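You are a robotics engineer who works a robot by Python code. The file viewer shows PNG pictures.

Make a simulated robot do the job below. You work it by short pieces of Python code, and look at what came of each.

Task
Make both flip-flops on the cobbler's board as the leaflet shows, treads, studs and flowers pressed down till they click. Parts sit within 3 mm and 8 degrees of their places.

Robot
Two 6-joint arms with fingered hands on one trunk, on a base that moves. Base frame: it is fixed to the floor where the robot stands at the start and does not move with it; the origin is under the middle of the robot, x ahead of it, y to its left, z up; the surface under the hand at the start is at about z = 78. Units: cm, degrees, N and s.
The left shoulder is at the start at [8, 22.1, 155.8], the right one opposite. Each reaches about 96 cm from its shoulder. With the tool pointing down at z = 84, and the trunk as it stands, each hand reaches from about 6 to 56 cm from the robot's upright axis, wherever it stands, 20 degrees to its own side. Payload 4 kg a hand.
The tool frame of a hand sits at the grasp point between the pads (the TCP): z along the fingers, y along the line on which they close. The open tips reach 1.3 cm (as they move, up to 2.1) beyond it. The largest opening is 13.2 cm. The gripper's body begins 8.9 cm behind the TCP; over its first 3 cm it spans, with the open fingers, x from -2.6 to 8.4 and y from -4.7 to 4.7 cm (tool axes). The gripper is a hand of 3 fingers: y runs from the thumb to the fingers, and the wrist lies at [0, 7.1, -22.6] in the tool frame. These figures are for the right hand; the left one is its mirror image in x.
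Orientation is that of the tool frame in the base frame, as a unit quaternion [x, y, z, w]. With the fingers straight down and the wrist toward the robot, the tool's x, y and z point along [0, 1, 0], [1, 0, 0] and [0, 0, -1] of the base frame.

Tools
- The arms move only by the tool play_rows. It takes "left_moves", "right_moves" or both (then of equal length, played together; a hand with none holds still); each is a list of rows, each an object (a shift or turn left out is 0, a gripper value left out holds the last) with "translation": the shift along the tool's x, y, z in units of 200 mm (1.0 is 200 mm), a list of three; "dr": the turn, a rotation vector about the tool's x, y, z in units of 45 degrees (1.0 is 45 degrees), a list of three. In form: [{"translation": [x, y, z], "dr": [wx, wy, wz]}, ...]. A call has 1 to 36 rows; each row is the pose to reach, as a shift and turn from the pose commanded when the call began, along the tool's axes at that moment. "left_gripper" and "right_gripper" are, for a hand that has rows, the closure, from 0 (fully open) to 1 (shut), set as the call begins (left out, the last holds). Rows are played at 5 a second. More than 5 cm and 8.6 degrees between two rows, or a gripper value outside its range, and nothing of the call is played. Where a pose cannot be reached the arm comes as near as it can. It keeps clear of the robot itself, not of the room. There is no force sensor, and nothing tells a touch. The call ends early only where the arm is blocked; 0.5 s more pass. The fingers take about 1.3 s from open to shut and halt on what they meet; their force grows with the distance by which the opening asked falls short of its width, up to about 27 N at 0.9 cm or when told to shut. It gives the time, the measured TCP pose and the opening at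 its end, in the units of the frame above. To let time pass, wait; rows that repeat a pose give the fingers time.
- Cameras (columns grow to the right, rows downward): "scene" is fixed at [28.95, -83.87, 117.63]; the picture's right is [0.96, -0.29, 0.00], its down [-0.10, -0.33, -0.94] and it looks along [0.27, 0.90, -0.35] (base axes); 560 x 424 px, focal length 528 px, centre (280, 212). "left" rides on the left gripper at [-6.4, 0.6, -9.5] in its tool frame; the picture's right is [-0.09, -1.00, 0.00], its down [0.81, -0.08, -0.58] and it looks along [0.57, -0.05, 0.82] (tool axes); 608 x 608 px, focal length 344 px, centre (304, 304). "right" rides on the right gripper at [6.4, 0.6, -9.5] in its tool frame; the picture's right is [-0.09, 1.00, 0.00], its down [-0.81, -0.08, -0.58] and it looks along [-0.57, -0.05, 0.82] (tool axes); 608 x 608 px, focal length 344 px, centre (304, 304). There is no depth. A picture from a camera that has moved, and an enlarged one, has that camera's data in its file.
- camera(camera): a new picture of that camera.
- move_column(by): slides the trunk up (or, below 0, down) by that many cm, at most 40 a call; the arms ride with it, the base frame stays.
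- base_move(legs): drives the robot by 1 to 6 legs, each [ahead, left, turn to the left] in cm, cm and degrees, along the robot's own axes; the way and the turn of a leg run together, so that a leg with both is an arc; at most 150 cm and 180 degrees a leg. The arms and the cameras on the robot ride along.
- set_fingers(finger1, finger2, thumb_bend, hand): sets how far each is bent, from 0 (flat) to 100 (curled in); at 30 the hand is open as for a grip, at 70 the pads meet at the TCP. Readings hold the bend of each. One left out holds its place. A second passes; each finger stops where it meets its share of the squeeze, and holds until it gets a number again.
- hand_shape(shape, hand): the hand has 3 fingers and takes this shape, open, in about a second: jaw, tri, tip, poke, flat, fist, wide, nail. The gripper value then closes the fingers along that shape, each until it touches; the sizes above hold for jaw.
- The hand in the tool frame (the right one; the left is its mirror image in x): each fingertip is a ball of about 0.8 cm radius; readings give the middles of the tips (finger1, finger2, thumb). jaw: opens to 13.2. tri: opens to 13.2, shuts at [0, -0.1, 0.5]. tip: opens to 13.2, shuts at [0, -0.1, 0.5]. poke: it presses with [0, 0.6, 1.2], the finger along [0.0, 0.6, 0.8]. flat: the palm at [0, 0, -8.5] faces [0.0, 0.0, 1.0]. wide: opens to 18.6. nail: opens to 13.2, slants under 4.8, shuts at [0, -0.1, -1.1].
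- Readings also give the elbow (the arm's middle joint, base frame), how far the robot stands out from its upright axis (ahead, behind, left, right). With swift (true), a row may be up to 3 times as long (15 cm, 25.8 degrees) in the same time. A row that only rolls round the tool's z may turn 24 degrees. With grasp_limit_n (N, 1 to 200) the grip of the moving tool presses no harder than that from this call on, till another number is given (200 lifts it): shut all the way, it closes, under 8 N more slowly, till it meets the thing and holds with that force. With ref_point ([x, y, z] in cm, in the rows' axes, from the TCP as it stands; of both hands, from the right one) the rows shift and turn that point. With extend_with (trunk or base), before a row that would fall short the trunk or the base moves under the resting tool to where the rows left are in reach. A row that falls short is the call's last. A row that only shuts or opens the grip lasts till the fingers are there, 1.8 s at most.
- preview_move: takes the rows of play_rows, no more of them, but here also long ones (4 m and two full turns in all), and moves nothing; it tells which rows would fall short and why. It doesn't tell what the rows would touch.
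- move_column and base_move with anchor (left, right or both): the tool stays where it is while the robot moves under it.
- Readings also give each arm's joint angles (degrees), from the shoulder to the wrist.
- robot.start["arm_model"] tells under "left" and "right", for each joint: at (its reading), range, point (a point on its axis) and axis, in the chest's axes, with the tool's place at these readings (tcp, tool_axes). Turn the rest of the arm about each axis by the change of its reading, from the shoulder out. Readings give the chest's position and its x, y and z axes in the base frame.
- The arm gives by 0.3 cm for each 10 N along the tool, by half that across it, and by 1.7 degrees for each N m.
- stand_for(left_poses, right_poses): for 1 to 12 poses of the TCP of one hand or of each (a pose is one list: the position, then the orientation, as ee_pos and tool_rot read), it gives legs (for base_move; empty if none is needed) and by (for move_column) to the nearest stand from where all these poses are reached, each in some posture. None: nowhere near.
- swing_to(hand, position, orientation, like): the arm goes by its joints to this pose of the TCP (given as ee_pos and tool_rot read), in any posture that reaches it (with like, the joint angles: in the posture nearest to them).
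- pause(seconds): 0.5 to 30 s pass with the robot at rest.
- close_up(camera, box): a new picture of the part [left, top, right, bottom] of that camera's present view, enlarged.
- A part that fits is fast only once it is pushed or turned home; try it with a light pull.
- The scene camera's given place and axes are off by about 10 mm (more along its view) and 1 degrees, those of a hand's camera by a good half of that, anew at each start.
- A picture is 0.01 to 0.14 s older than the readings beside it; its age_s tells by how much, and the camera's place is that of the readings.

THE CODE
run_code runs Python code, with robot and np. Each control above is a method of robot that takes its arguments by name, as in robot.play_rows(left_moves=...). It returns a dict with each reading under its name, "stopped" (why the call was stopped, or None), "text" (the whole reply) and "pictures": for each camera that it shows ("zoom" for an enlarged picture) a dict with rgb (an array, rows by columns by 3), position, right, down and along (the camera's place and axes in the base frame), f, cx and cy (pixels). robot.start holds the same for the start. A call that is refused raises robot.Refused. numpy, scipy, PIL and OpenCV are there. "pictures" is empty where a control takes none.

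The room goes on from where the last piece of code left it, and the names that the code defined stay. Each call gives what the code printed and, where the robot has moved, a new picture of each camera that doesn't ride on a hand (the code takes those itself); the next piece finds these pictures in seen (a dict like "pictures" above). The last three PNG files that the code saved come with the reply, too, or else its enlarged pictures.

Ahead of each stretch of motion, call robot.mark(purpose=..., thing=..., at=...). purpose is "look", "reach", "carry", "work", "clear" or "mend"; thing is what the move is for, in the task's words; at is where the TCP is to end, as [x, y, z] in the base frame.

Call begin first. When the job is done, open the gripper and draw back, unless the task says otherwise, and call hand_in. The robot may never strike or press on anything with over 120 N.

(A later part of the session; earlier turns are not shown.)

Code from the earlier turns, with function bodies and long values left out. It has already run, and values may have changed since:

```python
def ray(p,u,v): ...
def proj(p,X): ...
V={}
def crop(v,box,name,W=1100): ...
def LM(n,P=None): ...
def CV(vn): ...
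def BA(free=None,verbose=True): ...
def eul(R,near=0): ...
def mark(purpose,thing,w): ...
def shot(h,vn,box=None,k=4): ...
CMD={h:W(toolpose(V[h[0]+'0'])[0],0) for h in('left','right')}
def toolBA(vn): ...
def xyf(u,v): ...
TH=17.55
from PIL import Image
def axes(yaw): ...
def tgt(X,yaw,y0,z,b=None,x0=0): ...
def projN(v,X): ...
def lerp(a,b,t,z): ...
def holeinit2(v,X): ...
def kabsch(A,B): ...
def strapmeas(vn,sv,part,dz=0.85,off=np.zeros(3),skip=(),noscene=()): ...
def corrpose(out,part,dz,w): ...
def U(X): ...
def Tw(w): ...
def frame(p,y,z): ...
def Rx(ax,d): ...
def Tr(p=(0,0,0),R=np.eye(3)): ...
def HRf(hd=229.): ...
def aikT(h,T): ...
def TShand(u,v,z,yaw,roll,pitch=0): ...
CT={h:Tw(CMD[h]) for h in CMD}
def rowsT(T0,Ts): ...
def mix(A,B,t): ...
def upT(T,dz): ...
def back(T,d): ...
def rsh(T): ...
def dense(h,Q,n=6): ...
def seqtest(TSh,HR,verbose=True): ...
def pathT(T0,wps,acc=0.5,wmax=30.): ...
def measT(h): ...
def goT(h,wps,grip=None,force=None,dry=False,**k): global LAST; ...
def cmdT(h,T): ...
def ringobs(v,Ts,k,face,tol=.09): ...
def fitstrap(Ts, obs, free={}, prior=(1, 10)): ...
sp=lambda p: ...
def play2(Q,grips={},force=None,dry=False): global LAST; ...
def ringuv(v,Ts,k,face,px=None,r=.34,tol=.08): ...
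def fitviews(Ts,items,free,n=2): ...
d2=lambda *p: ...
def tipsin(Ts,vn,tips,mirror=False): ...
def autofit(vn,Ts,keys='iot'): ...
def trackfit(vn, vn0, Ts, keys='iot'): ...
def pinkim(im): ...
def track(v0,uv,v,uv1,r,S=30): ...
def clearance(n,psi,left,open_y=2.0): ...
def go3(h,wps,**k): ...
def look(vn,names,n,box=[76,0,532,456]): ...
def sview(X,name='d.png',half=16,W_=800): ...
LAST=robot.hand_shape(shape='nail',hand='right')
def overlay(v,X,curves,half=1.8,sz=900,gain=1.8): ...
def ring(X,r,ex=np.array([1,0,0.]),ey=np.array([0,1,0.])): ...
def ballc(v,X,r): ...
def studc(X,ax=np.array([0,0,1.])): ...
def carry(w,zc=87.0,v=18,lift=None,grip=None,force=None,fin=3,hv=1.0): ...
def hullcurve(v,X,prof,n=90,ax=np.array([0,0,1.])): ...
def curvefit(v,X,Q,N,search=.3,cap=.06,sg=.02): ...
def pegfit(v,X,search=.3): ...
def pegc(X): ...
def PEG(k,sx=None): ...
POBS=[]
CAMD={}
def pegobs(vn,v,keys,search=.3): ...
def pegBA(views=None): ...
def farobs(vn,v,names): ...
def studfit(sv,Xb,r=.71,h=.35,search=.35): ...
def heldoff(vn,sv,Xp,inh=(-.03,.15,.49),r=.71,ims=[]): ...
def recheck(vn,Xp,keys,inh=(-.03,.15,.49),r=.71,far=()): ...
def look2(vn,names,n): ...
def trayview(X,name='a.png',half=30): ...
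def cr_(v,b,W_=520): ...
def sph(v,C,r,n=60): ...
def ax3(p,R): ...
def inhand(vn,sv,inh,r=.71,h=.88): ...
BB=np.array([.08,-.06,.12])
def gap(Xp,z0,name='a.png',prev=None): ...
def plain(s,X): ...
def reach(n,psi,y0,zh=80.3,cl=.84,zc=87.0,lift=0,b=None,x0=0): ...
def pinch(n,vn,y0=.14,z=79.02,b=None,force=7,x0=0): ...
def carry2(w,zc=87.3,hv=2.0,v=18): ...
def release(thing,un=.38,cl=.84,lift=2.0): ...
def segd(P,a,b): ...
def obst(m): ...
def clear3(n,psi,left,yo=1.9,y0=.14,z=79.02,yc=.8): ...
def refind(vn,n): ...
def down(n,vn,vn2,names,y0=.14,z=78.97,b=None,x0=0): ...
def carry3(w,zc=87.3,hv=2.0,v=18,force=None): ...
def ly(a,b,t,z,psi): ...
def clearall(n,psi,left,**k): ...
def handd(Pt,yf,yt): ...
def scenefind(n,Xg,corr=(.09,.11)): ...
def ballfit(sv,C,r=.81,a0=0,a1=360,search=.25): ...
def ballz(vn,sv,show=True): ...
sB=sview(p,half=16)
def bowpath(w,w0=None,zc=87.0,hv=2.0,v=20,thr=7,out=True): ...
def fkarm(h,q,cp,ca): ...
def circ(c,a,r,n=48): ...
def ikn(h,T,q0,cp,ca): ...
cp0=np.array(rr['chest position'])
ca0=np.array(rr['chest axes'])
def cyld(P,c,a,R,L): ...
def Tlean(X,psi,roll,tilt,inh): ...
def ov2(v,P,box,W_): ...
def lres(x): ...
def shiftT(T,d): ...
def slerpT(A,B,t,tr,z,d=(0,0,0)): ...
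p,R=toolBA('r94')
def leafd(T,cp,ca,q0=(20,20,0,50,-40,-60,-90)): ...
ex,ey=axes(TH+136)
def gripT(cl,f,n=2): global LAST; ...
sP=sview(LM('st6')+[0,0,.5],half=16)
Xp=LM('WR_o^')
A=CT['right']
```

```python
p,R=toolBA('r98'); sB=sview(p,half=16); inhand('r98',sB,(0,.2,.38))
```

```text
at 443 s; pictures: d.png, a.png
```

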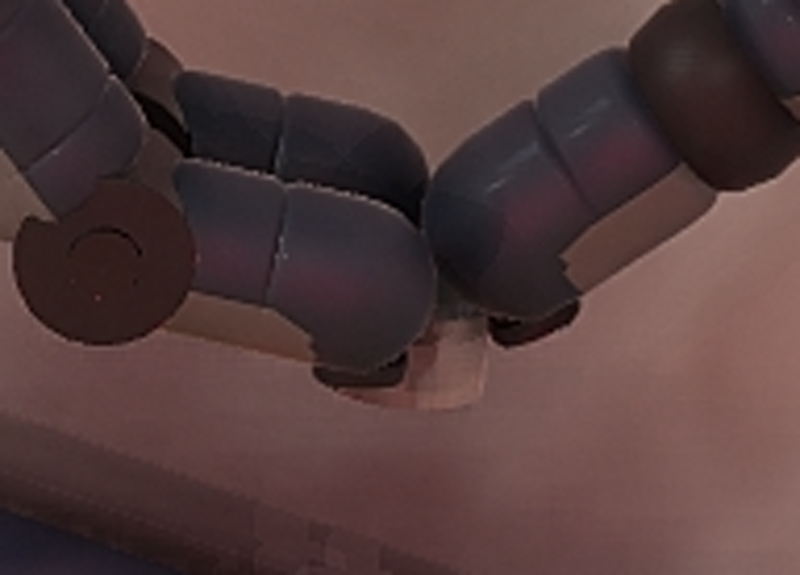

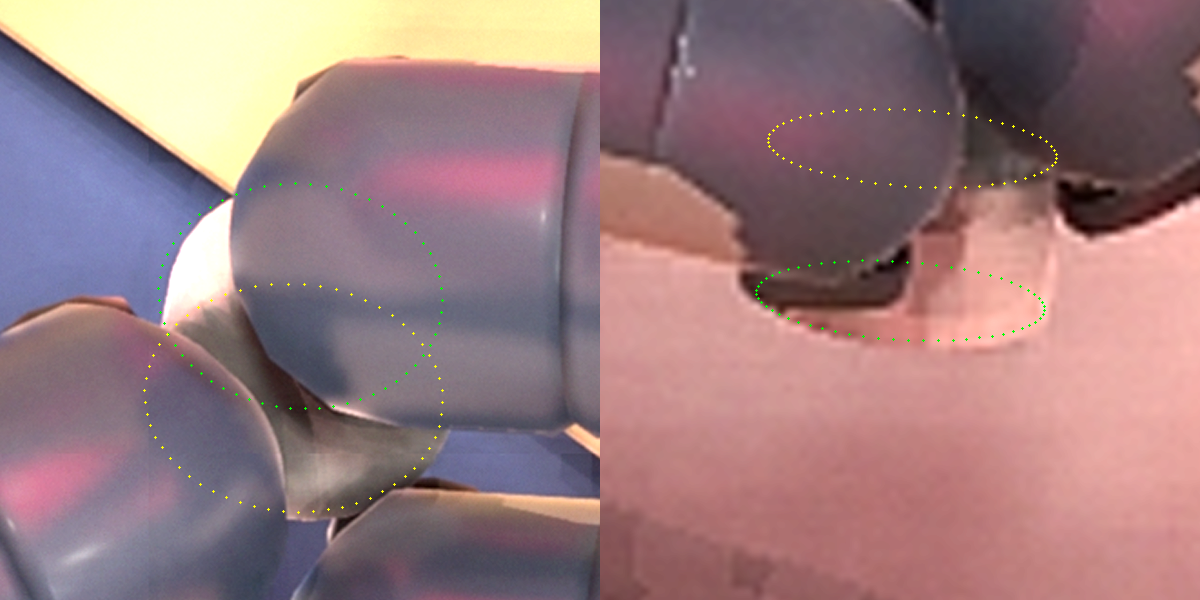

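```python
inh=(-.05,.22,.38); Tt=shiftT(Tlean(Xp+[0,0,.3],118,3,2,inh),-np.array([.08,-.1,.12])); A=CT['right']
for bow in (0,3,5,7,9):
    wpsT=[(slerpT(A,Tt,.12,.1,86),12),(slerpT(A,Tt,.35,.7,87.2,(0,bow*.5,0)),20),(slerpT(A,Tt,.62,1,87.2,(0,bow,0)),20),(slerpT(A,Tt,.9,1,87,(0,bow*.3,0)),20),(shiftT(Tt,[0,0,2]),8),(Tt,3)]
    Ts=pathT(A,wpsT,wmax=30); m=min(aikT('right',T)[:2] for T in Ts); print(bow,m,min(float(leafd(T,cp0,ca0)[0].min()) for T in Ts[:8]))
    if m[0]>=7: break
goT('right',wpsT,wmax=30)
shot('right','r99'); s=sview(Xp+[0,0,.5],half=20); crop(V['r99'],[0,0,2432,2432],'b.png',900)
```

```text
0 (7, 'el') 2.0
20 rows every row is in reach (7, 'el')
right t 448.5 stop None meas-cmd [ 0.14 -0.15  0.03] [ 0.15 -0.07 -0.06] open 0.0 [[1.22, 0.47, -1.12], [-1.23, 0.48, -1.15], [-0.01, -0.44, -1.29]] [-21.9, -41.8, 0.0, 109.6, -40.7, -83.3, -59.3]
r99 cam-derived pose - cmd [ 0.18 -0.09  0.12  0.07 -0.17  0.04]
at 448 s; pictures: scene, d.png, b.png
```

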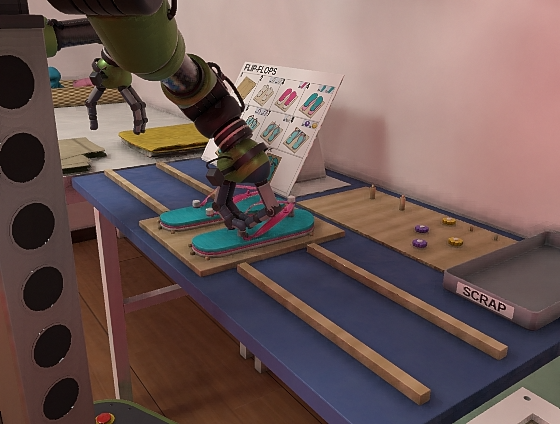

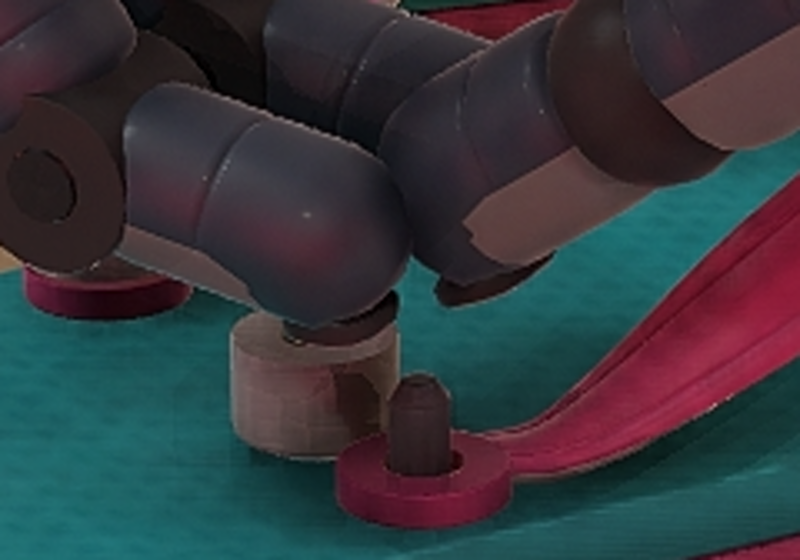

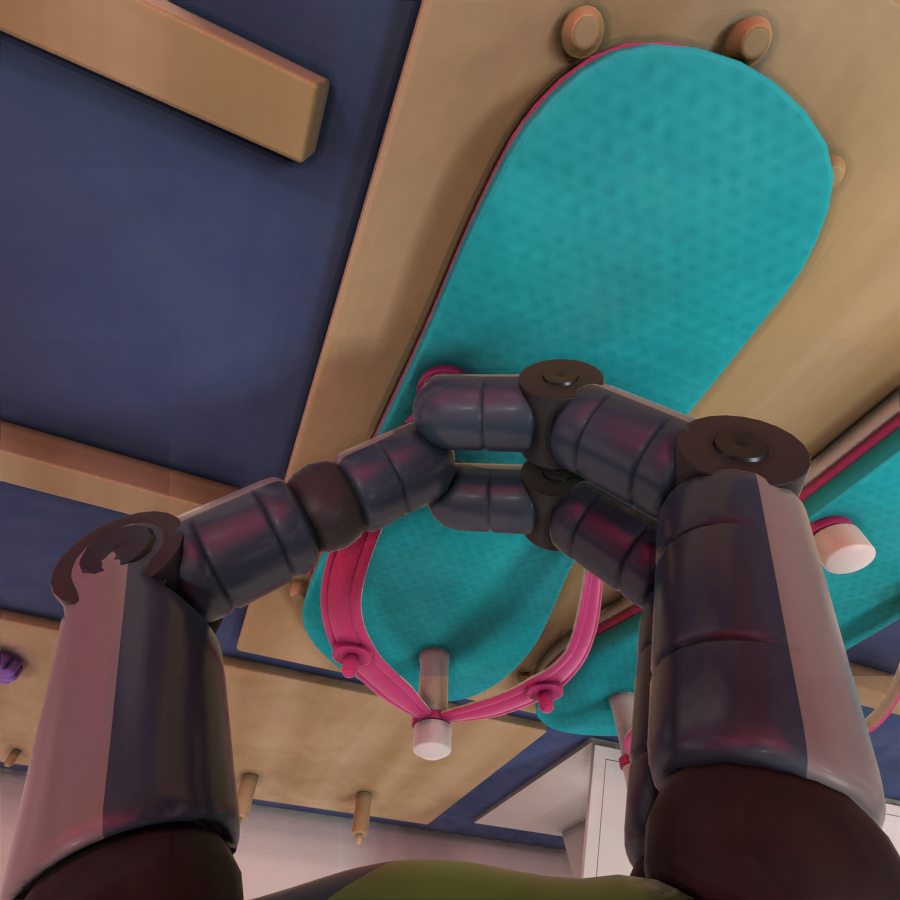

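```python
mark('mend','stud',CMD['right'])
uvs=proj(s,Xp); print(uvs); d=ray(s,uvs[0]-22,uvs[1]+14); Xg=s['position']+d*(80.95-s['position'][2])/d[2]; print(Xg,U(Xg))
uv,q,Xs=studfit(s,Xg,h=.6,search=.6); d=ray(s,*uv); Xg=s['position']+d*(80.95-s['position'][2])/d[2]; print(q,Xg,U(Xg))
Image.fromarray(np.hstack([overlay(s,Xg+[0,0,.5],[],1.4,800,2.6),overlay(CV('r99'),Xg+[0,0,.5],[(ring(Xg+[0,0,.85],.71),(255,255,0))],2.5,800,2.2)])).save('a.png')
```

```text
[1481.824 1397.929]
[46.962 -1.546 80.95 ] [ 44.31  -15.635  80.95 ]
0.978983709134018 [46.647 -1.47  80.95 ] [ 44.032 -15.467  80.95 ]
at 448 s; pictures: a.png
```

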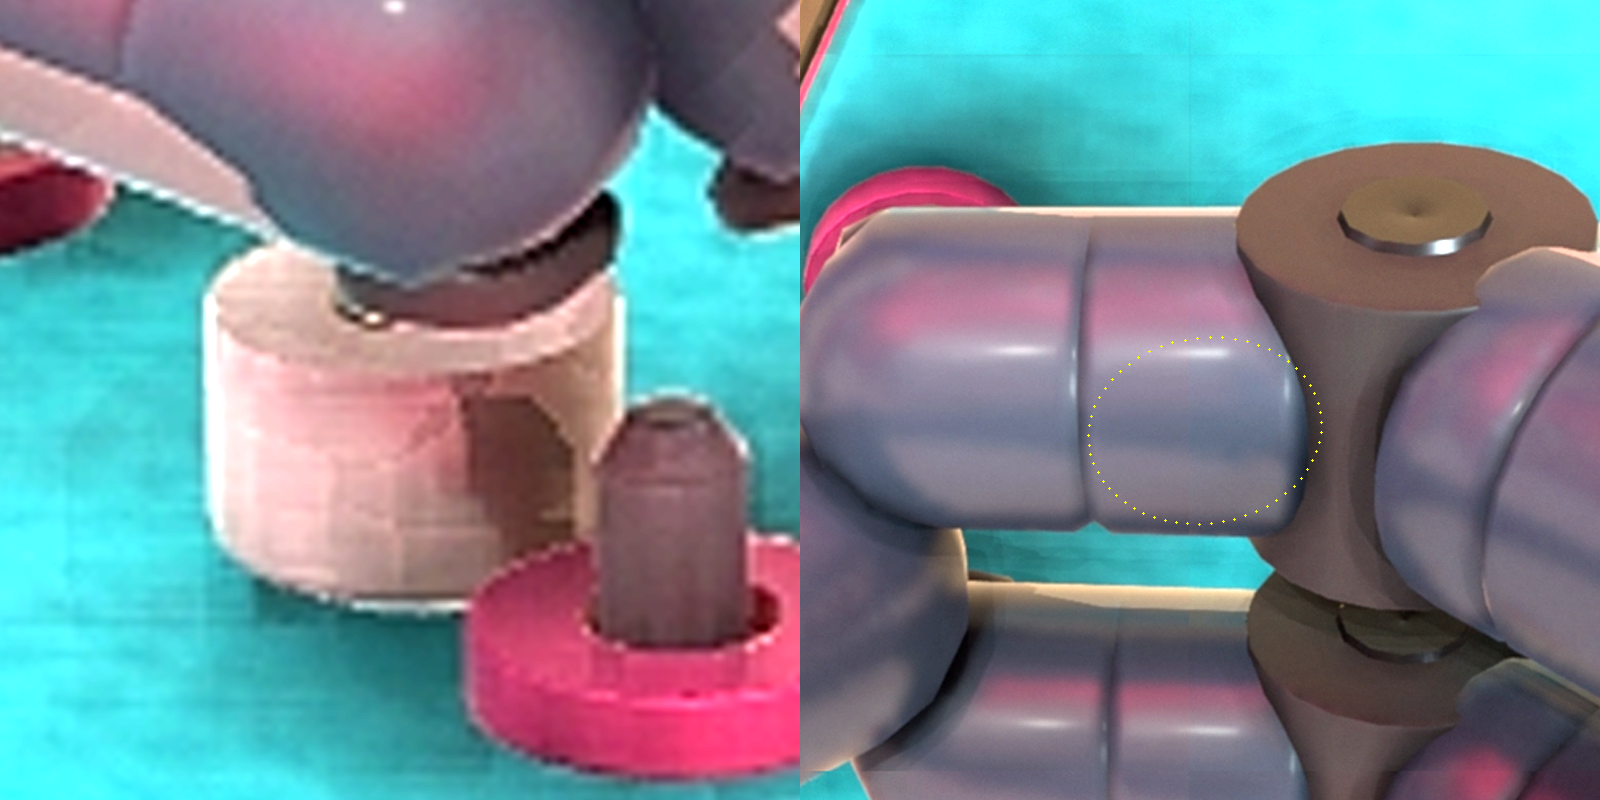

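```python
def tumble(h,mu,tc,v,zeta=1.0,hp=1.0,cont=1.6,mup=.8,ch=True,dt=1e-4,ret=False):
    # cm, s ; stud dome down, COM frame
    c=.44; V_=np.array([[-.58,-c],[.58,-c],[.71,-c+.09],[.71,.9-c],[-.71,.9-c],[-.71,-c+.09]]) if ch else np.array([[-.71,-c],[.71,-c],[.71,.9-c],[-.71,.9-c]])
    I=.19; x,z,th,vx,vz,om=-.15,c,0.,v,0.,0.; k=1/tc**2; b=2*zeta/tc; px=x-.71-math.sqrt(max(.64-(hp-.9)**2,0)); n=len(V_); VL=V_.tolist(); t=0; tend=cont/v+.35; tr=[]
    while t<tend:
        cs,sn=math.cos(th),math.sin(th); W=[(x+cs*a-sn*b_,z+sn*a+cs*b_) for a,b_ in VL]; C=[]; pv=v if t<cont/v else 0; px+=pv*dt
        for wx,wz in W:
            if wz<-h: C.append((wx,wz,0,1,-h-wz,0,mu))
            if wx<0 and wz<0: C.append((wx,wz,0,1,-wz,0,mu) if -wz<-wx else (wx,wz,1,0,-wx,0,mu))
        best=None; bp=None
        for i in range(n):
            ax,az=W[i]; bx,bz=W[(i+1)%n]; ex_,ez=bx-ax,bz-az; L=math.hypot(ex_,ez); nx,nz=ez/L,-ex_/L; d=-ax*nx-az*nz
            if best is None or d>best[0]: best=(d,nx,nz)
            s_=min(1,max(0,((px-ax)*ex_+(hp-az)*ez)/L/L)); qx,qz=ax+s_*ex_,az+s_*ez; dd=math.hypot(qx-px,qz-hp)
            if bp is None or dd<bp[0]: bp=(dd,qx,qz)
        if best[0]<0 and best[2]<.2 and best[1]<.5: C.append((0,0,-best[1],-best[2],-best[0],0,mu))
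        if bp[0]<.8: C.append((bp[1],bp[2],(bp[1]-px)/bp[0],(bp[2]-hp)/bp[0],.8-bp[0],pv,mup))
        fx,fz,tq=0,-981.,0
        for wx,wz,nx,nz,pen,ov,m_ in C:
            rx,rz=wx-x,wz-z; ux,uz=vx-om*rz-ov,vz+om*rx; mn=1/(1+(rx*nz-rz*nx)**2/I); fn=max(0,mn*(k*pen-b*(ux*nx+uz*nz))); tx,tz=-nz,nx; mt=1/(1+(rx*tz-rz*tx)**2/I)
            ft=max(-m_*fn,min(m_*fn,-mt*(ux*tx+uz*tz)*2500)); gx,gz=fn*nx+ft*tx,fn*nz+ft*tz; fx+=gx; fz+=gz; tq+=rx*gz-rz*gx
        vx+=fx*dt; vz+=fz*dt; om+=tq/I*dt; x+=vx*dt; z+=vz*dt; th+=om*dt; t+=dt
        if ret and int(t/dt)%100==0: tr.append((round(t,2),round(x,2),round(z,2),round(-math.degrees(th))))
    return tr if ret else (round(-math.degrees(th)),round(x,1))
import math,time
t0=time.time()
for h in (.6,1.2,1.7):
    print(h,[tumble(h,mu,tc,3,zeta=zt,ch=ch,cont=.8) for mu in(.4,.9) for tc,zt in((.002,1),(.005,.5)) for ch in(True,False)],round(time.time()-t0))
```

```text
0.6 [(90, 1.0), (90, 1.0), (90, 0.8), (90, 0.8), (90, 0.9), (40, 0.5), (90, 0.9), (42, 0.4)] 0
1.2 [(90, 0.8), (90, 0.7), (90, 0.7), (90, 0.7), (90, 0.5), (90, 0.6), (90, 0.6), (90, 0.6)] 1
1.7 [(90, 0.6), (90, 0.6), (90, 0.6), (90, 0.5), (90, 0.4), (90, 0.5), (90, 0.4), (90, 0.5)] 1
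at 448 s; pictures: none, as the robot has not moved
```

```python
def roll2(path,mu,mup,v=2.5,ch=True,tc=.002,zeta=1.,dt=1e-4,th0=0,ret=False,rb=.8):
    c=.44; VL=[[-.58,-c],[.58,-c],[.71,-c+.09],[.71,.9-c],[-.71,.9-c],[-.71,-c+.09]] if ch else [[-.71,-c],[.71,-c],[.71,.9-c],[-.71,.9-c]]
    I=.19; x,z,th,vx,vz,om=0.,(c if th0==0 else .71),-math.radians(th0),0.,0.,0.; k=1/tc**2; b=2*zeta/tc; n=len(VL); t=0; tr=[]
    path=np.array(path,float); sL_=np.r_[0,np.cumsum(np.linalg.norm(np.diff(path,axis=0),axis=1))]; N=int((sL_[-1]/v+.25)/dt); ss=np.minimum(np.arange(N+1)*dt*v,sL_[-1]); PX=np.interp(ss,sL_,path[:,0]).tolist(); PZ=np.interp(ss,sL_,path[:,1]).tolist(); fmax=0
    for it in range(N):
        cs,sn=math.cos(th),math.sin(th); W=[(x+cs*a-sn*b_,z+sn*a+cs*b_) for a,b_ in VL]; C=[]; px,pz=PX[it],PZ[it]; pvx,pvz=(PX[it+1]-px)/dt,(PZ[it+1]-pz)/dt
        for wx,wz in W:
            if wz<0: C.append((wx,wz,0,1,-wz,0,0,mu))
        bp=None
        for i in range(n):
            ax,az=W[i]; bx,bz=W[(i+1)%n]; ex_,ez=bx-ax,bz-az; s_=min(1,max(0,((px-ax)*ex_+(pz-az)*ez)/(ex_*ex_+ez*ez))); qx,qz=ax+s_*ex_,az+s_*ez; dd=math.hypot(qx-px,qz-pz)
            if bp is None or dd<bp[0]: bp=(dd,qx,qz)
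        if bp[0]<rb: C.append((bp[1],bp[2],(bp[1]-px)/bp[0],(bp[2]-pz)/bp[0],rb-bp[0],pvx,pvz,mup))
        fx,fz,tq=0,-981.,0
        for wx,wz,nx,nz,pen,ox,oz,m_ in C:
            rx,rz=wx-x,wz-z; ux,uz=vx-om*rz-ox,vz+om*rx-oz; mn=1/(1+(rx*nz-rz*nx)**2/I); fn=max(0,mn*(k*pen-b*(ux*nx+uz*nz))); tx,tz=-nz,nx; mt=1/(1+(rx*tz-rz*tx)**2/I)
            ft=max(-m_*fn,min(m_*fn,-mt*(ux*tx+uz*tz)*5000)); gx,gz=fn*nx+ft*tx,fn*nz+ft*tz; fx+=gx; fz+=gz; tq+=rx*gz-rz*gx; fmax=max(fmax,pen)
        vx+=fx*dt; vz+=fz*dt; om+=tq/I*dt; x+=vx*dt; z+=vz*dt; th+=om*dt
        if ret and it%800==0: tr.append((round(px,2),round(pz,2),round(x,2),round(-math.degrees(th))))
    return tr if ret else (round(-math.degrees(th)),round(x,1))
t0=time.time()
for sl in (0,15,25,35,45):
    L=.62/math.tan(math.radians(sl)) if sl else 2
    path=[(-1.65,.97),(-1.5,.97),(-1.5+L,.97+(.62 if sl else 0)),(2.6,.97+(.62 if sl else 0))]
    print(sl,[roll2(path,mu,mup,ch=ch) for ch in (True,False) for mu in(.4,.6,1.0) for mup in(.8,1.3)],round(time.time()-t0))
```

```text
0 [(0, 4.1), (0, 4.1), (0, 4.1), (0, 4.1), (14, 4.1), (16, 4.1), (0, 4.1), (0, 4.1), (0, 4.1), (0, 4.1), (9, 4.1), (10, 4.1)] 2
15 [(-1, 3.6), (32, 3.8), (35, 3.8), (36, 3.8), (118, 3.6), (108, 3.6), (-1, 3.6), (-1, 3.6), (33, 3.9), (34, 3.9), (36, 3.9), (37, 3.9)] 3
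25 [(-3, 3.3), (32, 3.8), (35, 3.8), (36, 3.8), (36, 3.8), (37, 3.8), (-2, 3.2), (-2, 3.3), (34, 3.9), (35, 3.9), (36, 3.9), (37, 3.9)] 5
35 [(-2, 3.0), (32, 3.8), (35, 3.8), (36, 3.8), (36, 3.8), (37, 3.8), (-2, 3.0), (-2, 3.0), (34, 3.9), (35, 3.9), (36, 3.9), (37, 3.9)] 7
45 [(-2, 2.9), (32, 3.8), (35, 3.8), (36, 3.8), (36, 3.8), (37, 3.8), (-2, 2.9), (-2, 2.9), (34, 3.9), (35, 3.9), (36, 3.9), (37, 3.9)] 8
at 448 s; pictures: none, as the robot has not moved
```

```python
t0=time.time()
for sl in (20,30,40,50):
  for dz in (-.1,.1):
    H=1.0; L=H/math.tan(math.radians(sl)); path=[(-1.7,1.0+dz),(-1.55,1.0+dz),(-1.55+L,1.0+H+dz),(-1.55+L+.4,1.0+H+dz+.1)]
    print('A',sl,dz,[roll2(path,mu,mup,ch=ch) for ch in (True,False) for mu,mup in((.4,.8),(.5,1.2),(.6,.8),(.8,1.),(1.,1.))],round(time.time()-t0))
for z0,H,L in ((1.1,0,1.8),(1.3,0,1.8),(1.1,.6,1.8),(1.3,.6,1.8)):
    path=[(-1.5,z0),(-1.3,z0),(-1.3+L,z0+H)]
    print('B',z0,H,[roll2(path,mu,mup,th0=90) for mu,mup in((.3,.8),(.4,.8),(.5,1.2),(.6,.8),(.8,1.),(1.,1.))],round(time.time()-t0))
```

```text
A 20 -0.1 [(0, 1.5), (90, 2.8), (90, 2.7), (90, 2.5), (90, 2.5), (0, 1.5), (64, 2.6), (91, 3.0), (90, 2.8), (90, 2.7)] 1
A 20 0.1 [(0, 0.9), (90, 2.2), (90, 2.2), (90, 2.2), (90, 2.1), (0, 0.9), (0, 0.9), (0, 0.9), (90, 2.3), (90, 2.3)] 2
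A 30 -0.1 [(65, 1.6), (85, 1.8), (90, 1.8), (90, 1.7), (90, 1.7), (0, 0.7), (62, 1.6), (64, 1.6), (93, 2.0), (90, 1.9)] 3
A 30 0.1 [(0, 0.4), (90, 1.5), (90, 1.4), (90, 1.4), (90, 1.4), (0, 0.4), (0, 0.4), (0, 0.4), (90, 1.6), (90, 1.5)] 4
A 40 -0.1 [(52, 0.9), (53, 0.9), (54, 0.9), (55, 0.9), (55, 0.9), (0, 0.4), (51, 1.0), (51, 1.0), (53, 1.0), (53, 1.0)] 4
A 40 0.1 [(0, 0.2), (40, 0.7), (41, 0.7), (45, 0.7), (45, 0.7), (0, 0.2), (0, 0.2), (0, 0.2), (44, 0.8), (45, 0.8)] 5
A 50 -0.1 [(37, 0.6), (39, 0.6), (38, 0.6), (39, 0.6), (39, 0.6), (0, 0.2), (37, 0.7), (36, 0.7), (37, 0.7), (37, 0.7)] 6
A 50 0.1 [(0, 0.0), (0, 0.0), (0, 0.0), (0, 0.0), (0, 0.0), (0, 0.0), (0, 0.0), (0, 0.0), (0, 0.0), (0, 0.0)] 6
B 1.1 0 [(90, 1.7), (90, 1.7), (94, 1.7), (115, 1.7), (122, 1.8), (122, 1.8)] 7
B 1.3 0 [(90, 1.7), (92, 1.7), (177, 2.3), (180, 2.3), (144, 1.9), (144, 1.9)] 7
B 1.1 0.6 [(180, 1.7), (180, 1.5), (180, 1.4), (180, 1.4), (180, 1.4), (180, 1.4)] 8
B 1.3 0.6 [(180, 1.4), (180, 1.4), (180, 1.3), (180, 1.3), (180, 1.3), (180, 1.3)] 8
at 448 s; pictures: none, as the robot has not moved
```

```python
Xs6=Xg.copy(); Xs6[:2]+=[.02,.08]; eu=np.r_[np.array(xyf(1,0))[:2]-np.array(xyf(0,0))[:2],0]; ev=np.cross([0,0,1],eu); print(eu,ev)
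TT=np.array([0,-7.5,.4]); Bc=Xs6+1.75*eu; Bc[2]=80.93+.9
for ps in (120,130,140,150):
    T=Tlean(Bc,ps,0,-8,TT); print(ps,aikT('right',T)[:2],aikT('right',shiftT(T,-4.5*eu+[0,0,1]))[:2],U(T[:3,3]).round(1),U(T[:3,3]+T[:3,:3]@[0,7.4,.5]).round(1))
for path in ([(-1.75,.9),(-1.55,.9),(.65,2.0),(1.4,2.05)],[(-1.75,.9),(-1.55,.9),(1.0,1.95),(1.5,2.0)]):
    for dz,dx in((0,0),(.12,0),(-.08,0),(0,-.2),(0,.2)):
        print(dz,dx,[roll2(np.array(path)+[dx,dz],mu,mup,ch=ch,v=4) for ch in (True,False) for mu,mup in((.4,.8),(.5,1.2),(.6,.8),(.8,1.),(1.,1.))])
```

```text
[0.953 0.302 0.   ] [-0.302  0.953  0.   ]
120 (24, 'q6') (16, 'q6') [42.1 -9.  83.3] [38.4 -2.6 83.8]
130 (28, 'q2') (18, 'q6') [41.1 -9.8 83.3] [36.3 -4.1 83.8]
140 (25, 'q2') (20, 'q6') [ 40.2 -10.7  83.3] [34.5 -5.9 83.8]
150 (23, 'q2') (21, 'q2') [ 39.4 -11.7  83.3] [33.  -8.  83.8]
0 0 [(90, 2.2), (94, 2.2), (97, 2.2), (98, 2.2), (100, 2.2), (0, 0.9), (90, 2.3), (90, 2.3), (95, 2.3), (96, 2.3)]
0.12 0 [(0, 0.7), (90, 2.0), (90, 2.0), (90, 2.0), (90, 2.0), (0, 0.7), (89, 1.9), (90, 2.1), (90, 2.1), (90, 2.1)]
-0.08 0 [(90, 2.6), (91, 2.3), (93, 2.3), (96, 2.3), (98, 2.3), (0, 1.1), (90, 2.5), (90, 2.4), (90, 2.4), (94, 2.4)]
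0 -0.2 [(0, 0.7), (90, 2.0), (94, 2.0), (97, 2.0), (98, 2.0), (0, 0.7), (83, 2.2), (90, 2.1), (90, 2.1), (94, 2.1)]
0 0.2 [(0, 1.1), (95, 2.4), (97, 2.4), (99, 2.4), (100, 2.4), (0, 1.1), (90, 2.5), (90, 2.5), (96, 2.5), (97, 2.5)]
0 0 [(90, 2.7), (90, 2.5), (90, 2.4), (90, 2.4), (95, 2.4), (0, 1.2), (82, 2.7), (90, 2.6), (90, 2.5), (90, 2.5)]
0.12 0 [(0, 0.9), (90, 2.2), (90, 2.2), (90, 2.2), (90, 2.2), (0, 0.9), (90, 2.3), (90, 2.3), (90, 2.3), (90, 2.3)]
-0.08 0 [(0, 1.4), (90, 2.7), (90, 2.6), (90, 2.5), (93, 2.5), (0, 1.4), (59, 2.6), (90, 3.0), (90, 2.7), (90, 2.6)]
0 -0.2 [(0, 1.0), (90, 2.4), (90, 2.3), (90, 2.2), (91, 2.2), (0, 1.0), (63, 2.3), (76, 2.4), (90, 2.4), (90, 2.3)]
0 0.2 [(0, 1.4), (90, 2.7), (90, 2.6), (91, 2.6), (96, 2.6), (0, 1.4), (90, 2.9), (90, 2.8), (90, 2.7), (90, 2.7)]
at 448 s; pictures: none, as the robot has not moved
```

```python
bb=np.array([.12,-.1,.08]); Tp=shiftT(Tlean(Bc,130,0,-8,TT),-bb); A=CT['right']; mark('mend','stud',Tp[:3,3])
goT('right',[(shiftT(A,[0,0,2.6]),7)])
A=CT['right']; Th=shiftT(Tp,[0,0,2.5])
goT('right',[(slerpT(A,Th,.3,.3,87.0),7),(slerpT(A,Th,.85,1,87.0),7),(Th,4)],grip=0.0,force=7,wmax=20)
shot('right','r100'); crop(V['r100'],[0,0,2432,2432],'b.png',900); s=sview(Xs6+[0,0,1.5],half=36)
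```

```text
5 rows every row is in reach (23, 'q2')
right t 449.8 stop None meas-cmd [ 0.09 -0.03  0.02] [ 0.15 -0.08  0.09] open 0.0 [[1.22, 0.47, -1.12], [-1.23, 0.48, -1.15], [-0.01, -0.44, -1.29]] [-22.1, -43.5, 0.0, 114.8, -40.4, -85.9, -61.4]
11 rows every row is in reach (23, 'q2')
right t 452.4 stop None meas-cmd [ 0.04 -0.07  0.  ] [0.17 0.14 0.1 ] open 13.18 [[1.21, 7.45, 0.53], [-1.22, 7.45, 0.37], [-0.03, -7.46, 0.42]] [-40.2, -40.1, 0.0, 116.7, -28.6, -91.2, -61.6]
r100 cam-derived pose - cmd [ 0.   -0.07  0.02 -0.05 -0.2  -0.18]
at 452 s; pictures: scene, b.png, d.png
```

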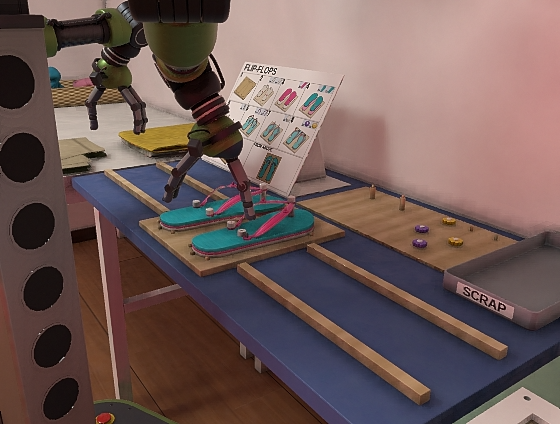

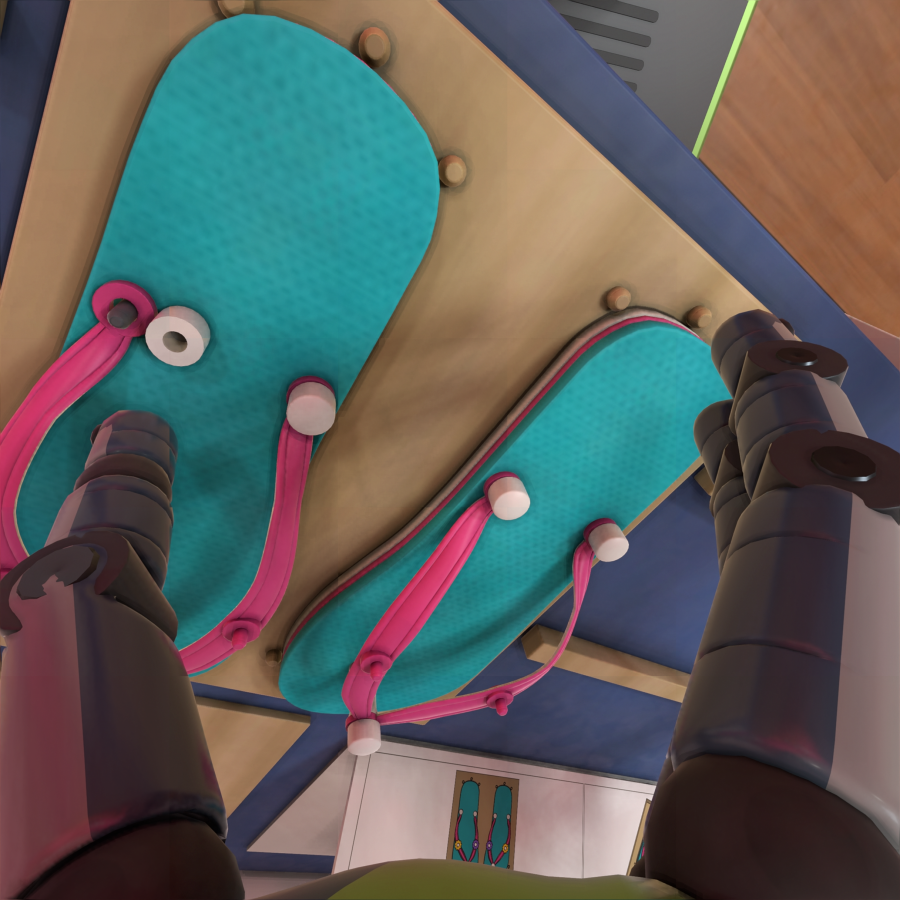

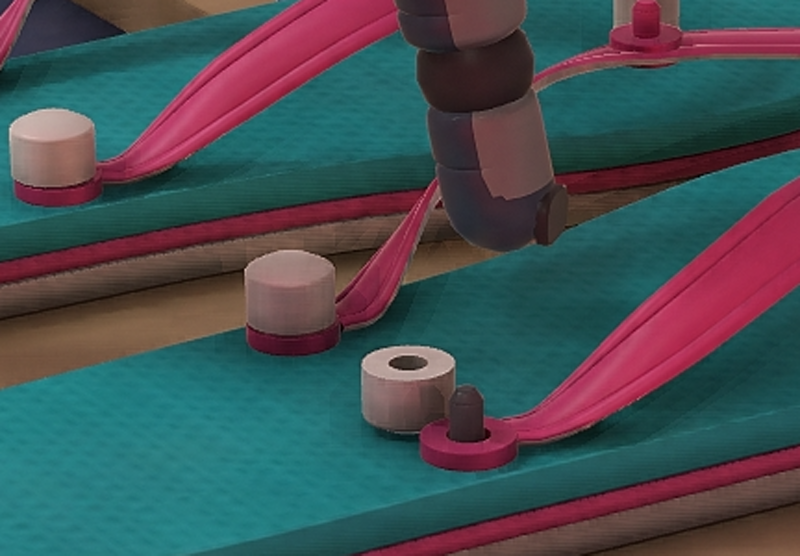

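```python
hv=CV('r100'); ims=pegobs('r100',hv,['Ri','Li','Lo']); farobs('r100',hv,['WR_o^']); pegBA(); dC=CAMD['r100']; p,R=toolBA('r100'); p=p+dC
def circfit(v,X,r,search=.35,keep=None):
    P=ring(X,r); Q=projN(v,P); c=proj(v,X); T_=np.roll(Q,-1,0)-np.roll(Q,1,0); N=np.c_[T_[:,1],-T_[:,0]]; N/=np.linalg.norm(N,axis=1)[:,None]; N*=np.sign(((Q-c)*N).sum(1))[:,None]
    uv,q=curvefit(v,X,Q,N,search,cap=.04); return uv,q
Xt=Xs6.copy(); Xt[2]=81.85
uvh,qh=circfit(hv,Xt-dC,.71); uvs_,qs=circfit(s,Xt,.71)
def tri2(o1,d1,o2,d2):
    d1=d1/np.linalg.norm(d1); d2=d2/np.linalg.norm(d2); t=np.linalg.lstsq(np.c_[d1,-d2],o2-o1,rcond=None)[0]; a,b=o1+t[0]*d1,o2+t[1]*d2; return (a+b)/2,np.linalg.norm(a-b)
Xt,e=tri2(hv['position']+dC,ray(hv,*uvh),s['position'],ray(s,*uvs_)); print('\nstud top',Xt,U(Xt),e,qh,qs)
Cth=p+R@TT; print('thumb',Cth,U(Cth),'bias',(p-CT['right'][:3,3]).round(2))
Image.fromarray(np.hstack([overlay(hv,(Xt+Cth)/2-dC,[(ring(Xt-dC,.71),(0,255,0)),(sph(hv,Cth-dC,.8),(255,255,0))],3,750,1.5),overlay(s,(Xt+Cth)/2,[(ring(Xt,.71),(0,255,0)),(sph(s,Cth,.8),(255,255,0))],3,750,1.8)])).save('a.png')
```

```text
Ri q 0.93 [-0.05  0.03 -0.04]; Li q 0.91 [-0.05  0.02 -0.03]; Lo q 0.96 [-0.04  0.01 -0.01]; WR_o^ [-0.07  0.08  0.03]; SX [ 0.01 -0.08 -0.01  0.3   0.06 -0.02 -0.02 -0.59] bad []

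stud top [46.594 -1.823 81.975] [ 43.876 -15.788  81.975] 0.014559354498743201 0.9545681247509665 0.9999682748417003
thumb [48.24  -0.885 84.294] [ 45.728 -15.39   84.294] bias [ 0.03 -0.12  0.07]
at 452 s; pictures: a.png
```

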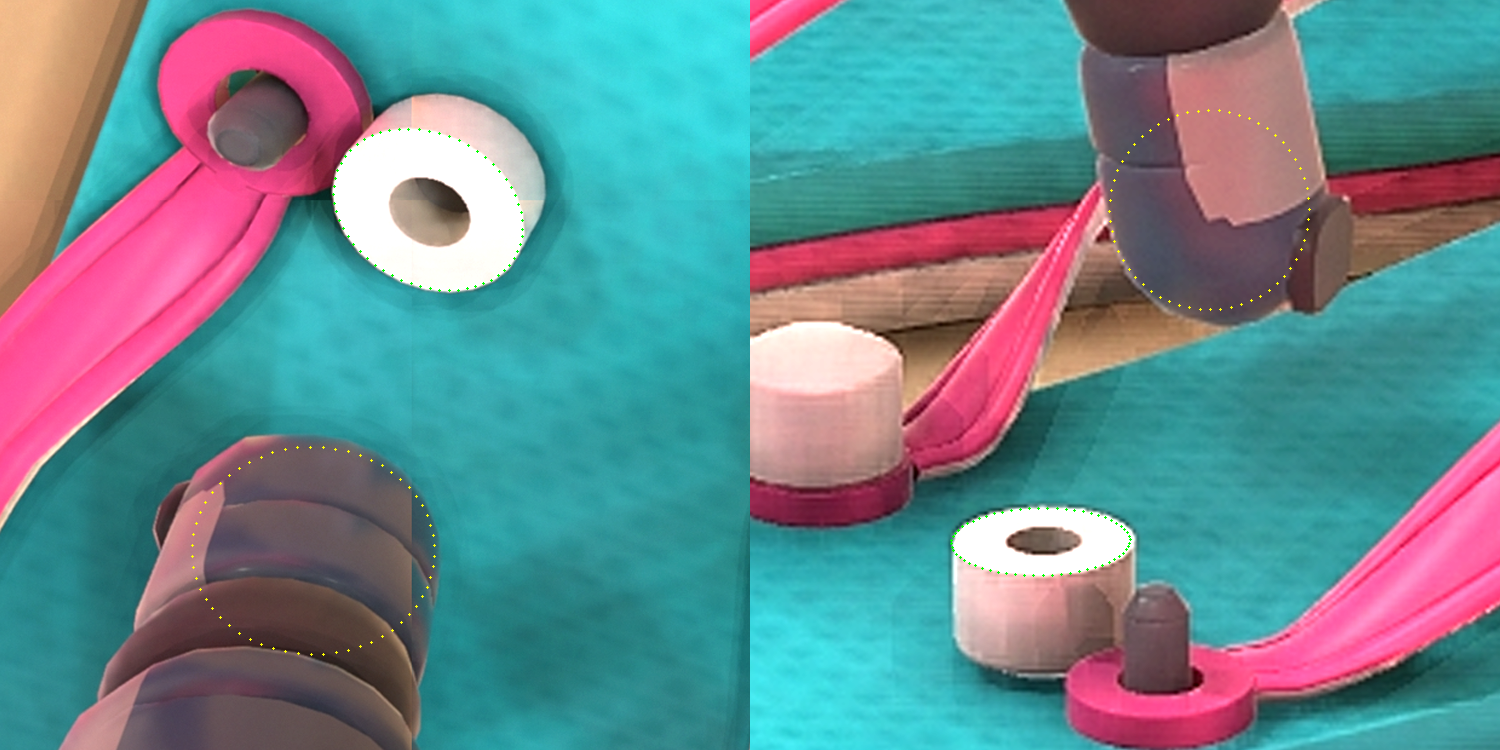

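```python
def unov(v,X,half,sz,pts):
    uv=proj(v,X); k=half*v['f']/((X-v['position'])@v['along']); return (np.array(pts,float)-sz/2)/(sz/2/k)+uv
Xm=(Xt+Cth)/2
ph=unov(hv,Xm-dC,3,750,[(292,198),(283,232),(262,275),(200,337),(100,412),(35,470)]); ps_=unov(s,Xm,3,750,[(480,652),(530,640),(580,600),(650,520),(750,425)])
pd=np.vstack([np.linspace(ps_[i],ps_[i+1],30) for i in range(len(ps_)-1)])
for a in ph:
    c=min((tri2(hv['position']+dC,ray(hv,*a),s['position'],ray(s,*b_)) for b_ in pd),key=lambda x:x[1]); print(U(c[0]).round(2),round(c[1],2))
# thumb ball refit
Cf=Cth+np.array([.03,-.02,-.12]); 
Image.fromarray(np.hstack([overlay(hv,Cf-dC,[(sph(hv,Cf-dC,.8),(255,255,0))],1.6,600,1.8),overlay(s,Cf,[(sph(s,Cf,.8),(255,255,0))],1.6,600,2.0)])).save('a.png'); print(U(Cf))
```

```text
[ 44.88 -16.88  81.12] 0.17
[ 45.13 -16.82  81.12] 0.0
[ 45.58 -16.85  81.19] 0.01
[ 46.1  -17.03  81.68] 0.01
[ 46.66 -17.38  82.42] 0.01
[ 47.1  -17.57  82.87] 0.01
[ 45.751 -15.418  84.174]
at 452 s; pictures: a.png
```

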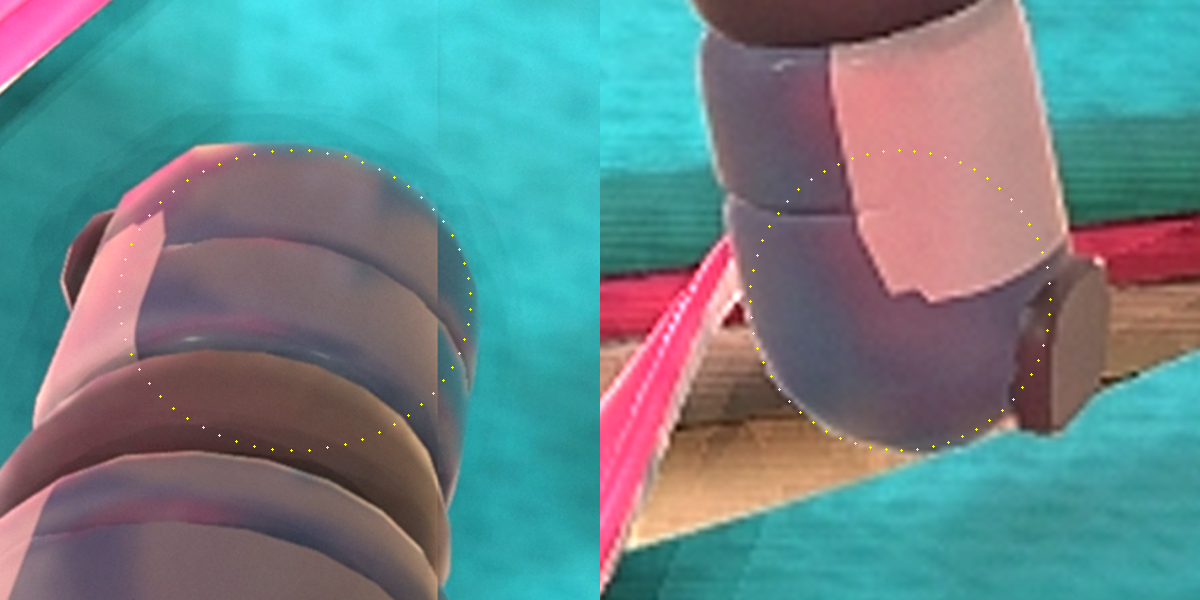

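```python
TT2=R.T@(Cf-p); print(TT2); S0=Xt+1.78*eu-.02*ev; S0[2]=81.87
bb=np.array([.05,-.1,.07]); Tp=shiftT(Tlean(S0,150,0,-17,TT2),-bb); print(aikT('right',Tp)[:2],aikT('right',shiftT(Tp,-5*eu+[0,0,1]))[:2])
def pivpath(A,B,pt,n=4):
    a=A[:3,3]+A[:3,:3]@pt; b=B[:3,3]+B[:3,:3]@pt; out=[]
    for t in np.linspace(0,1,n+1)[1:]:
        T=slerpT(A,B,t,t,0); T[:3,3]=(1-t)*a+t*b-T[:3,:3]@pt; out.append(T)
    return out
wpsT=[(T,5) for T in pivpath(CT['right'],shiftT(Tp,[0,0,1.4]),TT2,3)]+[(shiftT(Tp,[0,0,.3]),3)]
goT('right',wpsT,wmax=22)
shot('right','r101'); hv=CV('r101'); s=sview(Xt,half=24); ims=pegobs('r101',hv,['Li','Lo']); farobs('r101',hv,['WR_o^']); 
uvh,qh=circfit(hv,Xt,.71); POBS.append(('r101',hv,Xt,uvh,.03)); pegBA(); dC=CAMD['r101']; p,R=toolBA('r101'); p=p+dC; Cth=p+R@TT2; print('\nthumb',U(Cth).round(2),'want',U(S0).round(2),'bias',(p-CT['right'][:3,3]).round(2))
Xm=(Xt+Cth)/2; Image.fromarray(np.hstack([overlay(hv,Xm-dC,[(ring(Xt-dC,.71),(0,255,0)),(sph(hv,Cth-dC,.8),(255,255,0))],2.5,750,1.5),overlay(s,Xm,[(ring(Xt,.71),(0,255,0)),(sph(s,Cth,.8),(255,255,0))],2.5,750,1.8)])).save('a.png')
```

```text
[ 0.001 -7.553  0.514]
(19, 'el') (17, 'q2')
10 rows every row is in reach (19, 'el')
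right t 454.7 stop None meas-cmd [ 0.1  -0.15  0.12] [0.   0.01 0.38] open 13.18 [[1.21, 7.45, 0.53], [-1.22, 7.45, 0.37], [-0.03, -7.46, 0.42]] [-15.4, -45.2, 0.0, 117.2, -23.7, -65.7, -101.3]
r101 cam-derived pose - cmd [ 0.1  -0.    0.07  0.28 -0.01 -0.12]
Li q 0.96 [-0.05  0.01 -0.03]; Lo q 0.98 [-0.07  0.   -0.04]; WR_o^ [-0.07  0.08  0.06]; SX [ 0.01 -0.08 -0.01  0.31  0.05 -0.02 -0.02 -0.54] bad []

thumb [ 45.74 -15.78  82.22] want [ 45.66 -15.81  81.87] bias [ 0.12 -0.08  0.13]
at 455 s; pictures: scene, d.png, a.png
```

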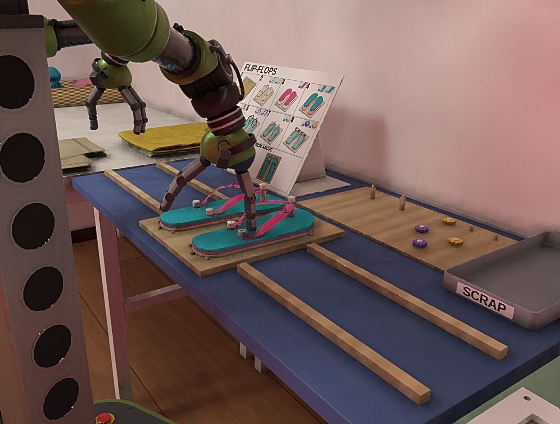

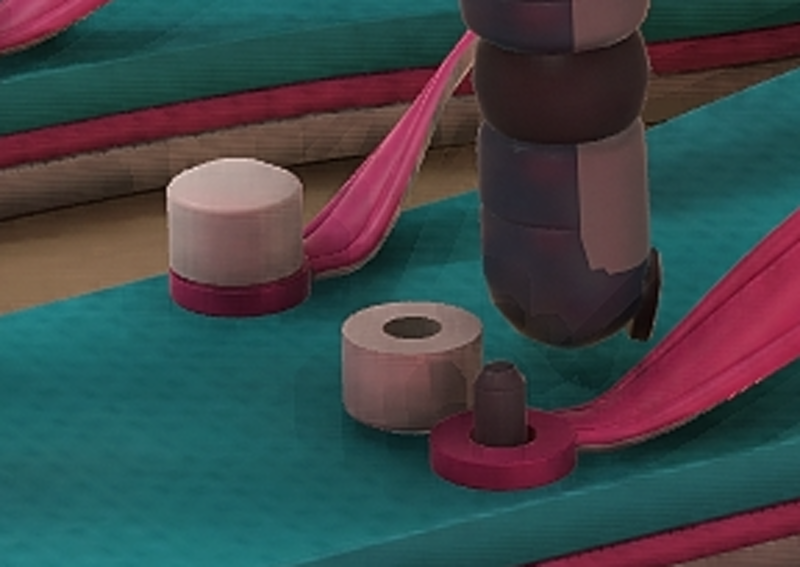

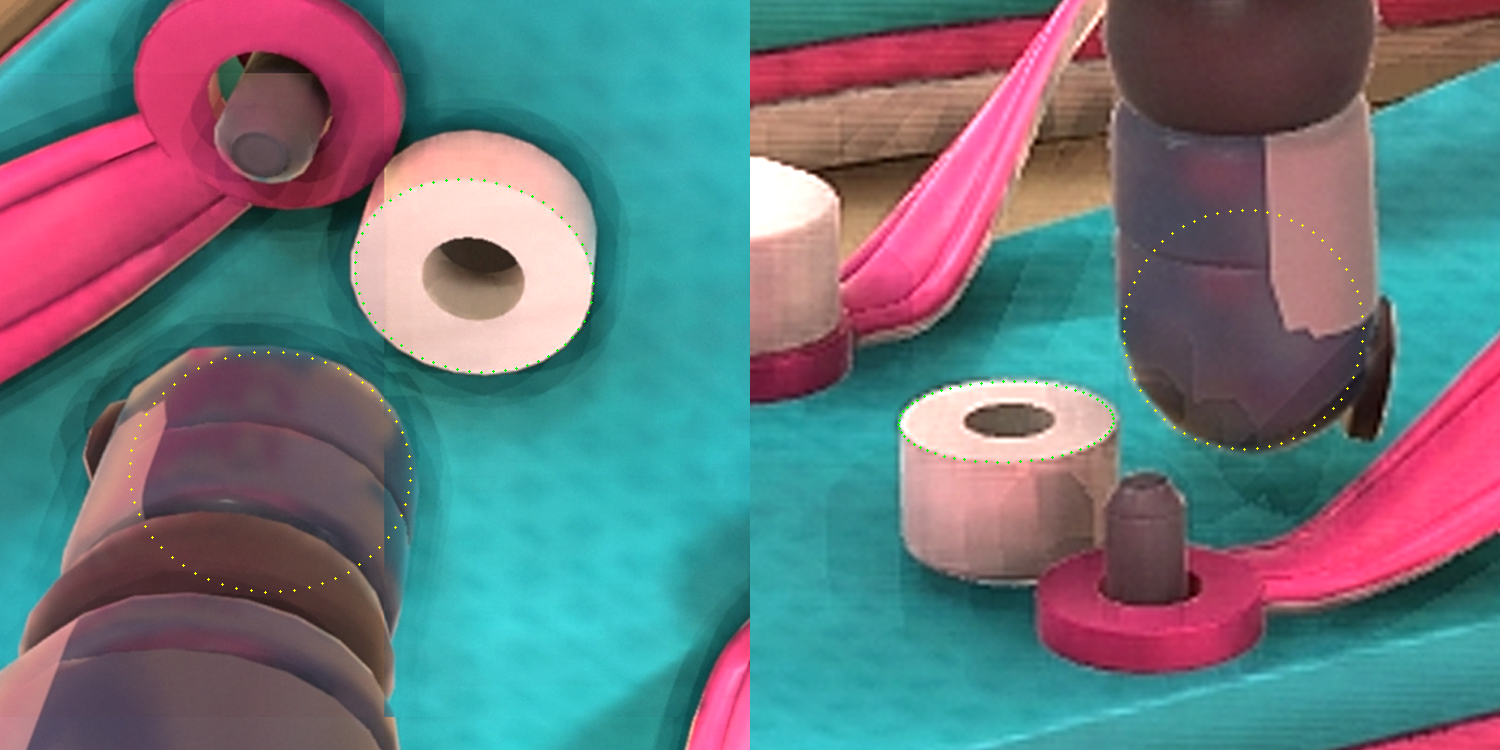

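```python
def rowsplay(Ts,grip=None,force=None):
    global LAST
    a={'right_moves':rowsT(CT['right'],Ts)}; t=robot.preview_move(**a)['text'].split('\n')[0]; assert 'every row' in t,t
    if grip is not None: a['right_gripper']=grip
    if force is not None: a['grasp_limit_n']=force
    LAST=robot.play_rows(**a); CT['right']=Ts[-1]; CMD['right']=np.r_[Ts[-1][:3,3],eul(Ts[-1][:3,:3],CMD['right'][3])]; print(LAST['time'],LAST['stopped'],(measT('right')[:3,3]-Ts[-1][:3,3]).round(2),LAST['right_fingertips'])
A=CT['right']; st=[(-.03,-.18),(-.08,-.36),(-.16,-.38),(-.28,-.38),(-.6,-.24),(-1.1,.03),(-1.65,.33),(-2.2,.62),(-2.65,.82),(-3.0,.88),(-3.2,.9)]
Ts=[shiftT(A,du*eu-.04*ev+[0,0,dz]) for du,dz in st]; mark('mend','stud',Ts[-1][:3,3]); rowsplay(Ts)
shot('right','r102'); crop(V['r102'],[0,300,1300,1500],'b.png',800); s=sview(Xt-2*eu,half=26)
```

```text
457.4 None [ 0.11 -0.12 -0.11] [[1.21, 7.45, 0.53], [-1.22, 7.45, 0.37], [-0.03, -7.46, 0.42]]
r102 cam-derived pose - cmd [ 0.15  0.07  0.06  0.2  -0.07 -0.05]
at 458 s; pictures: scene, b.png, d.png
```

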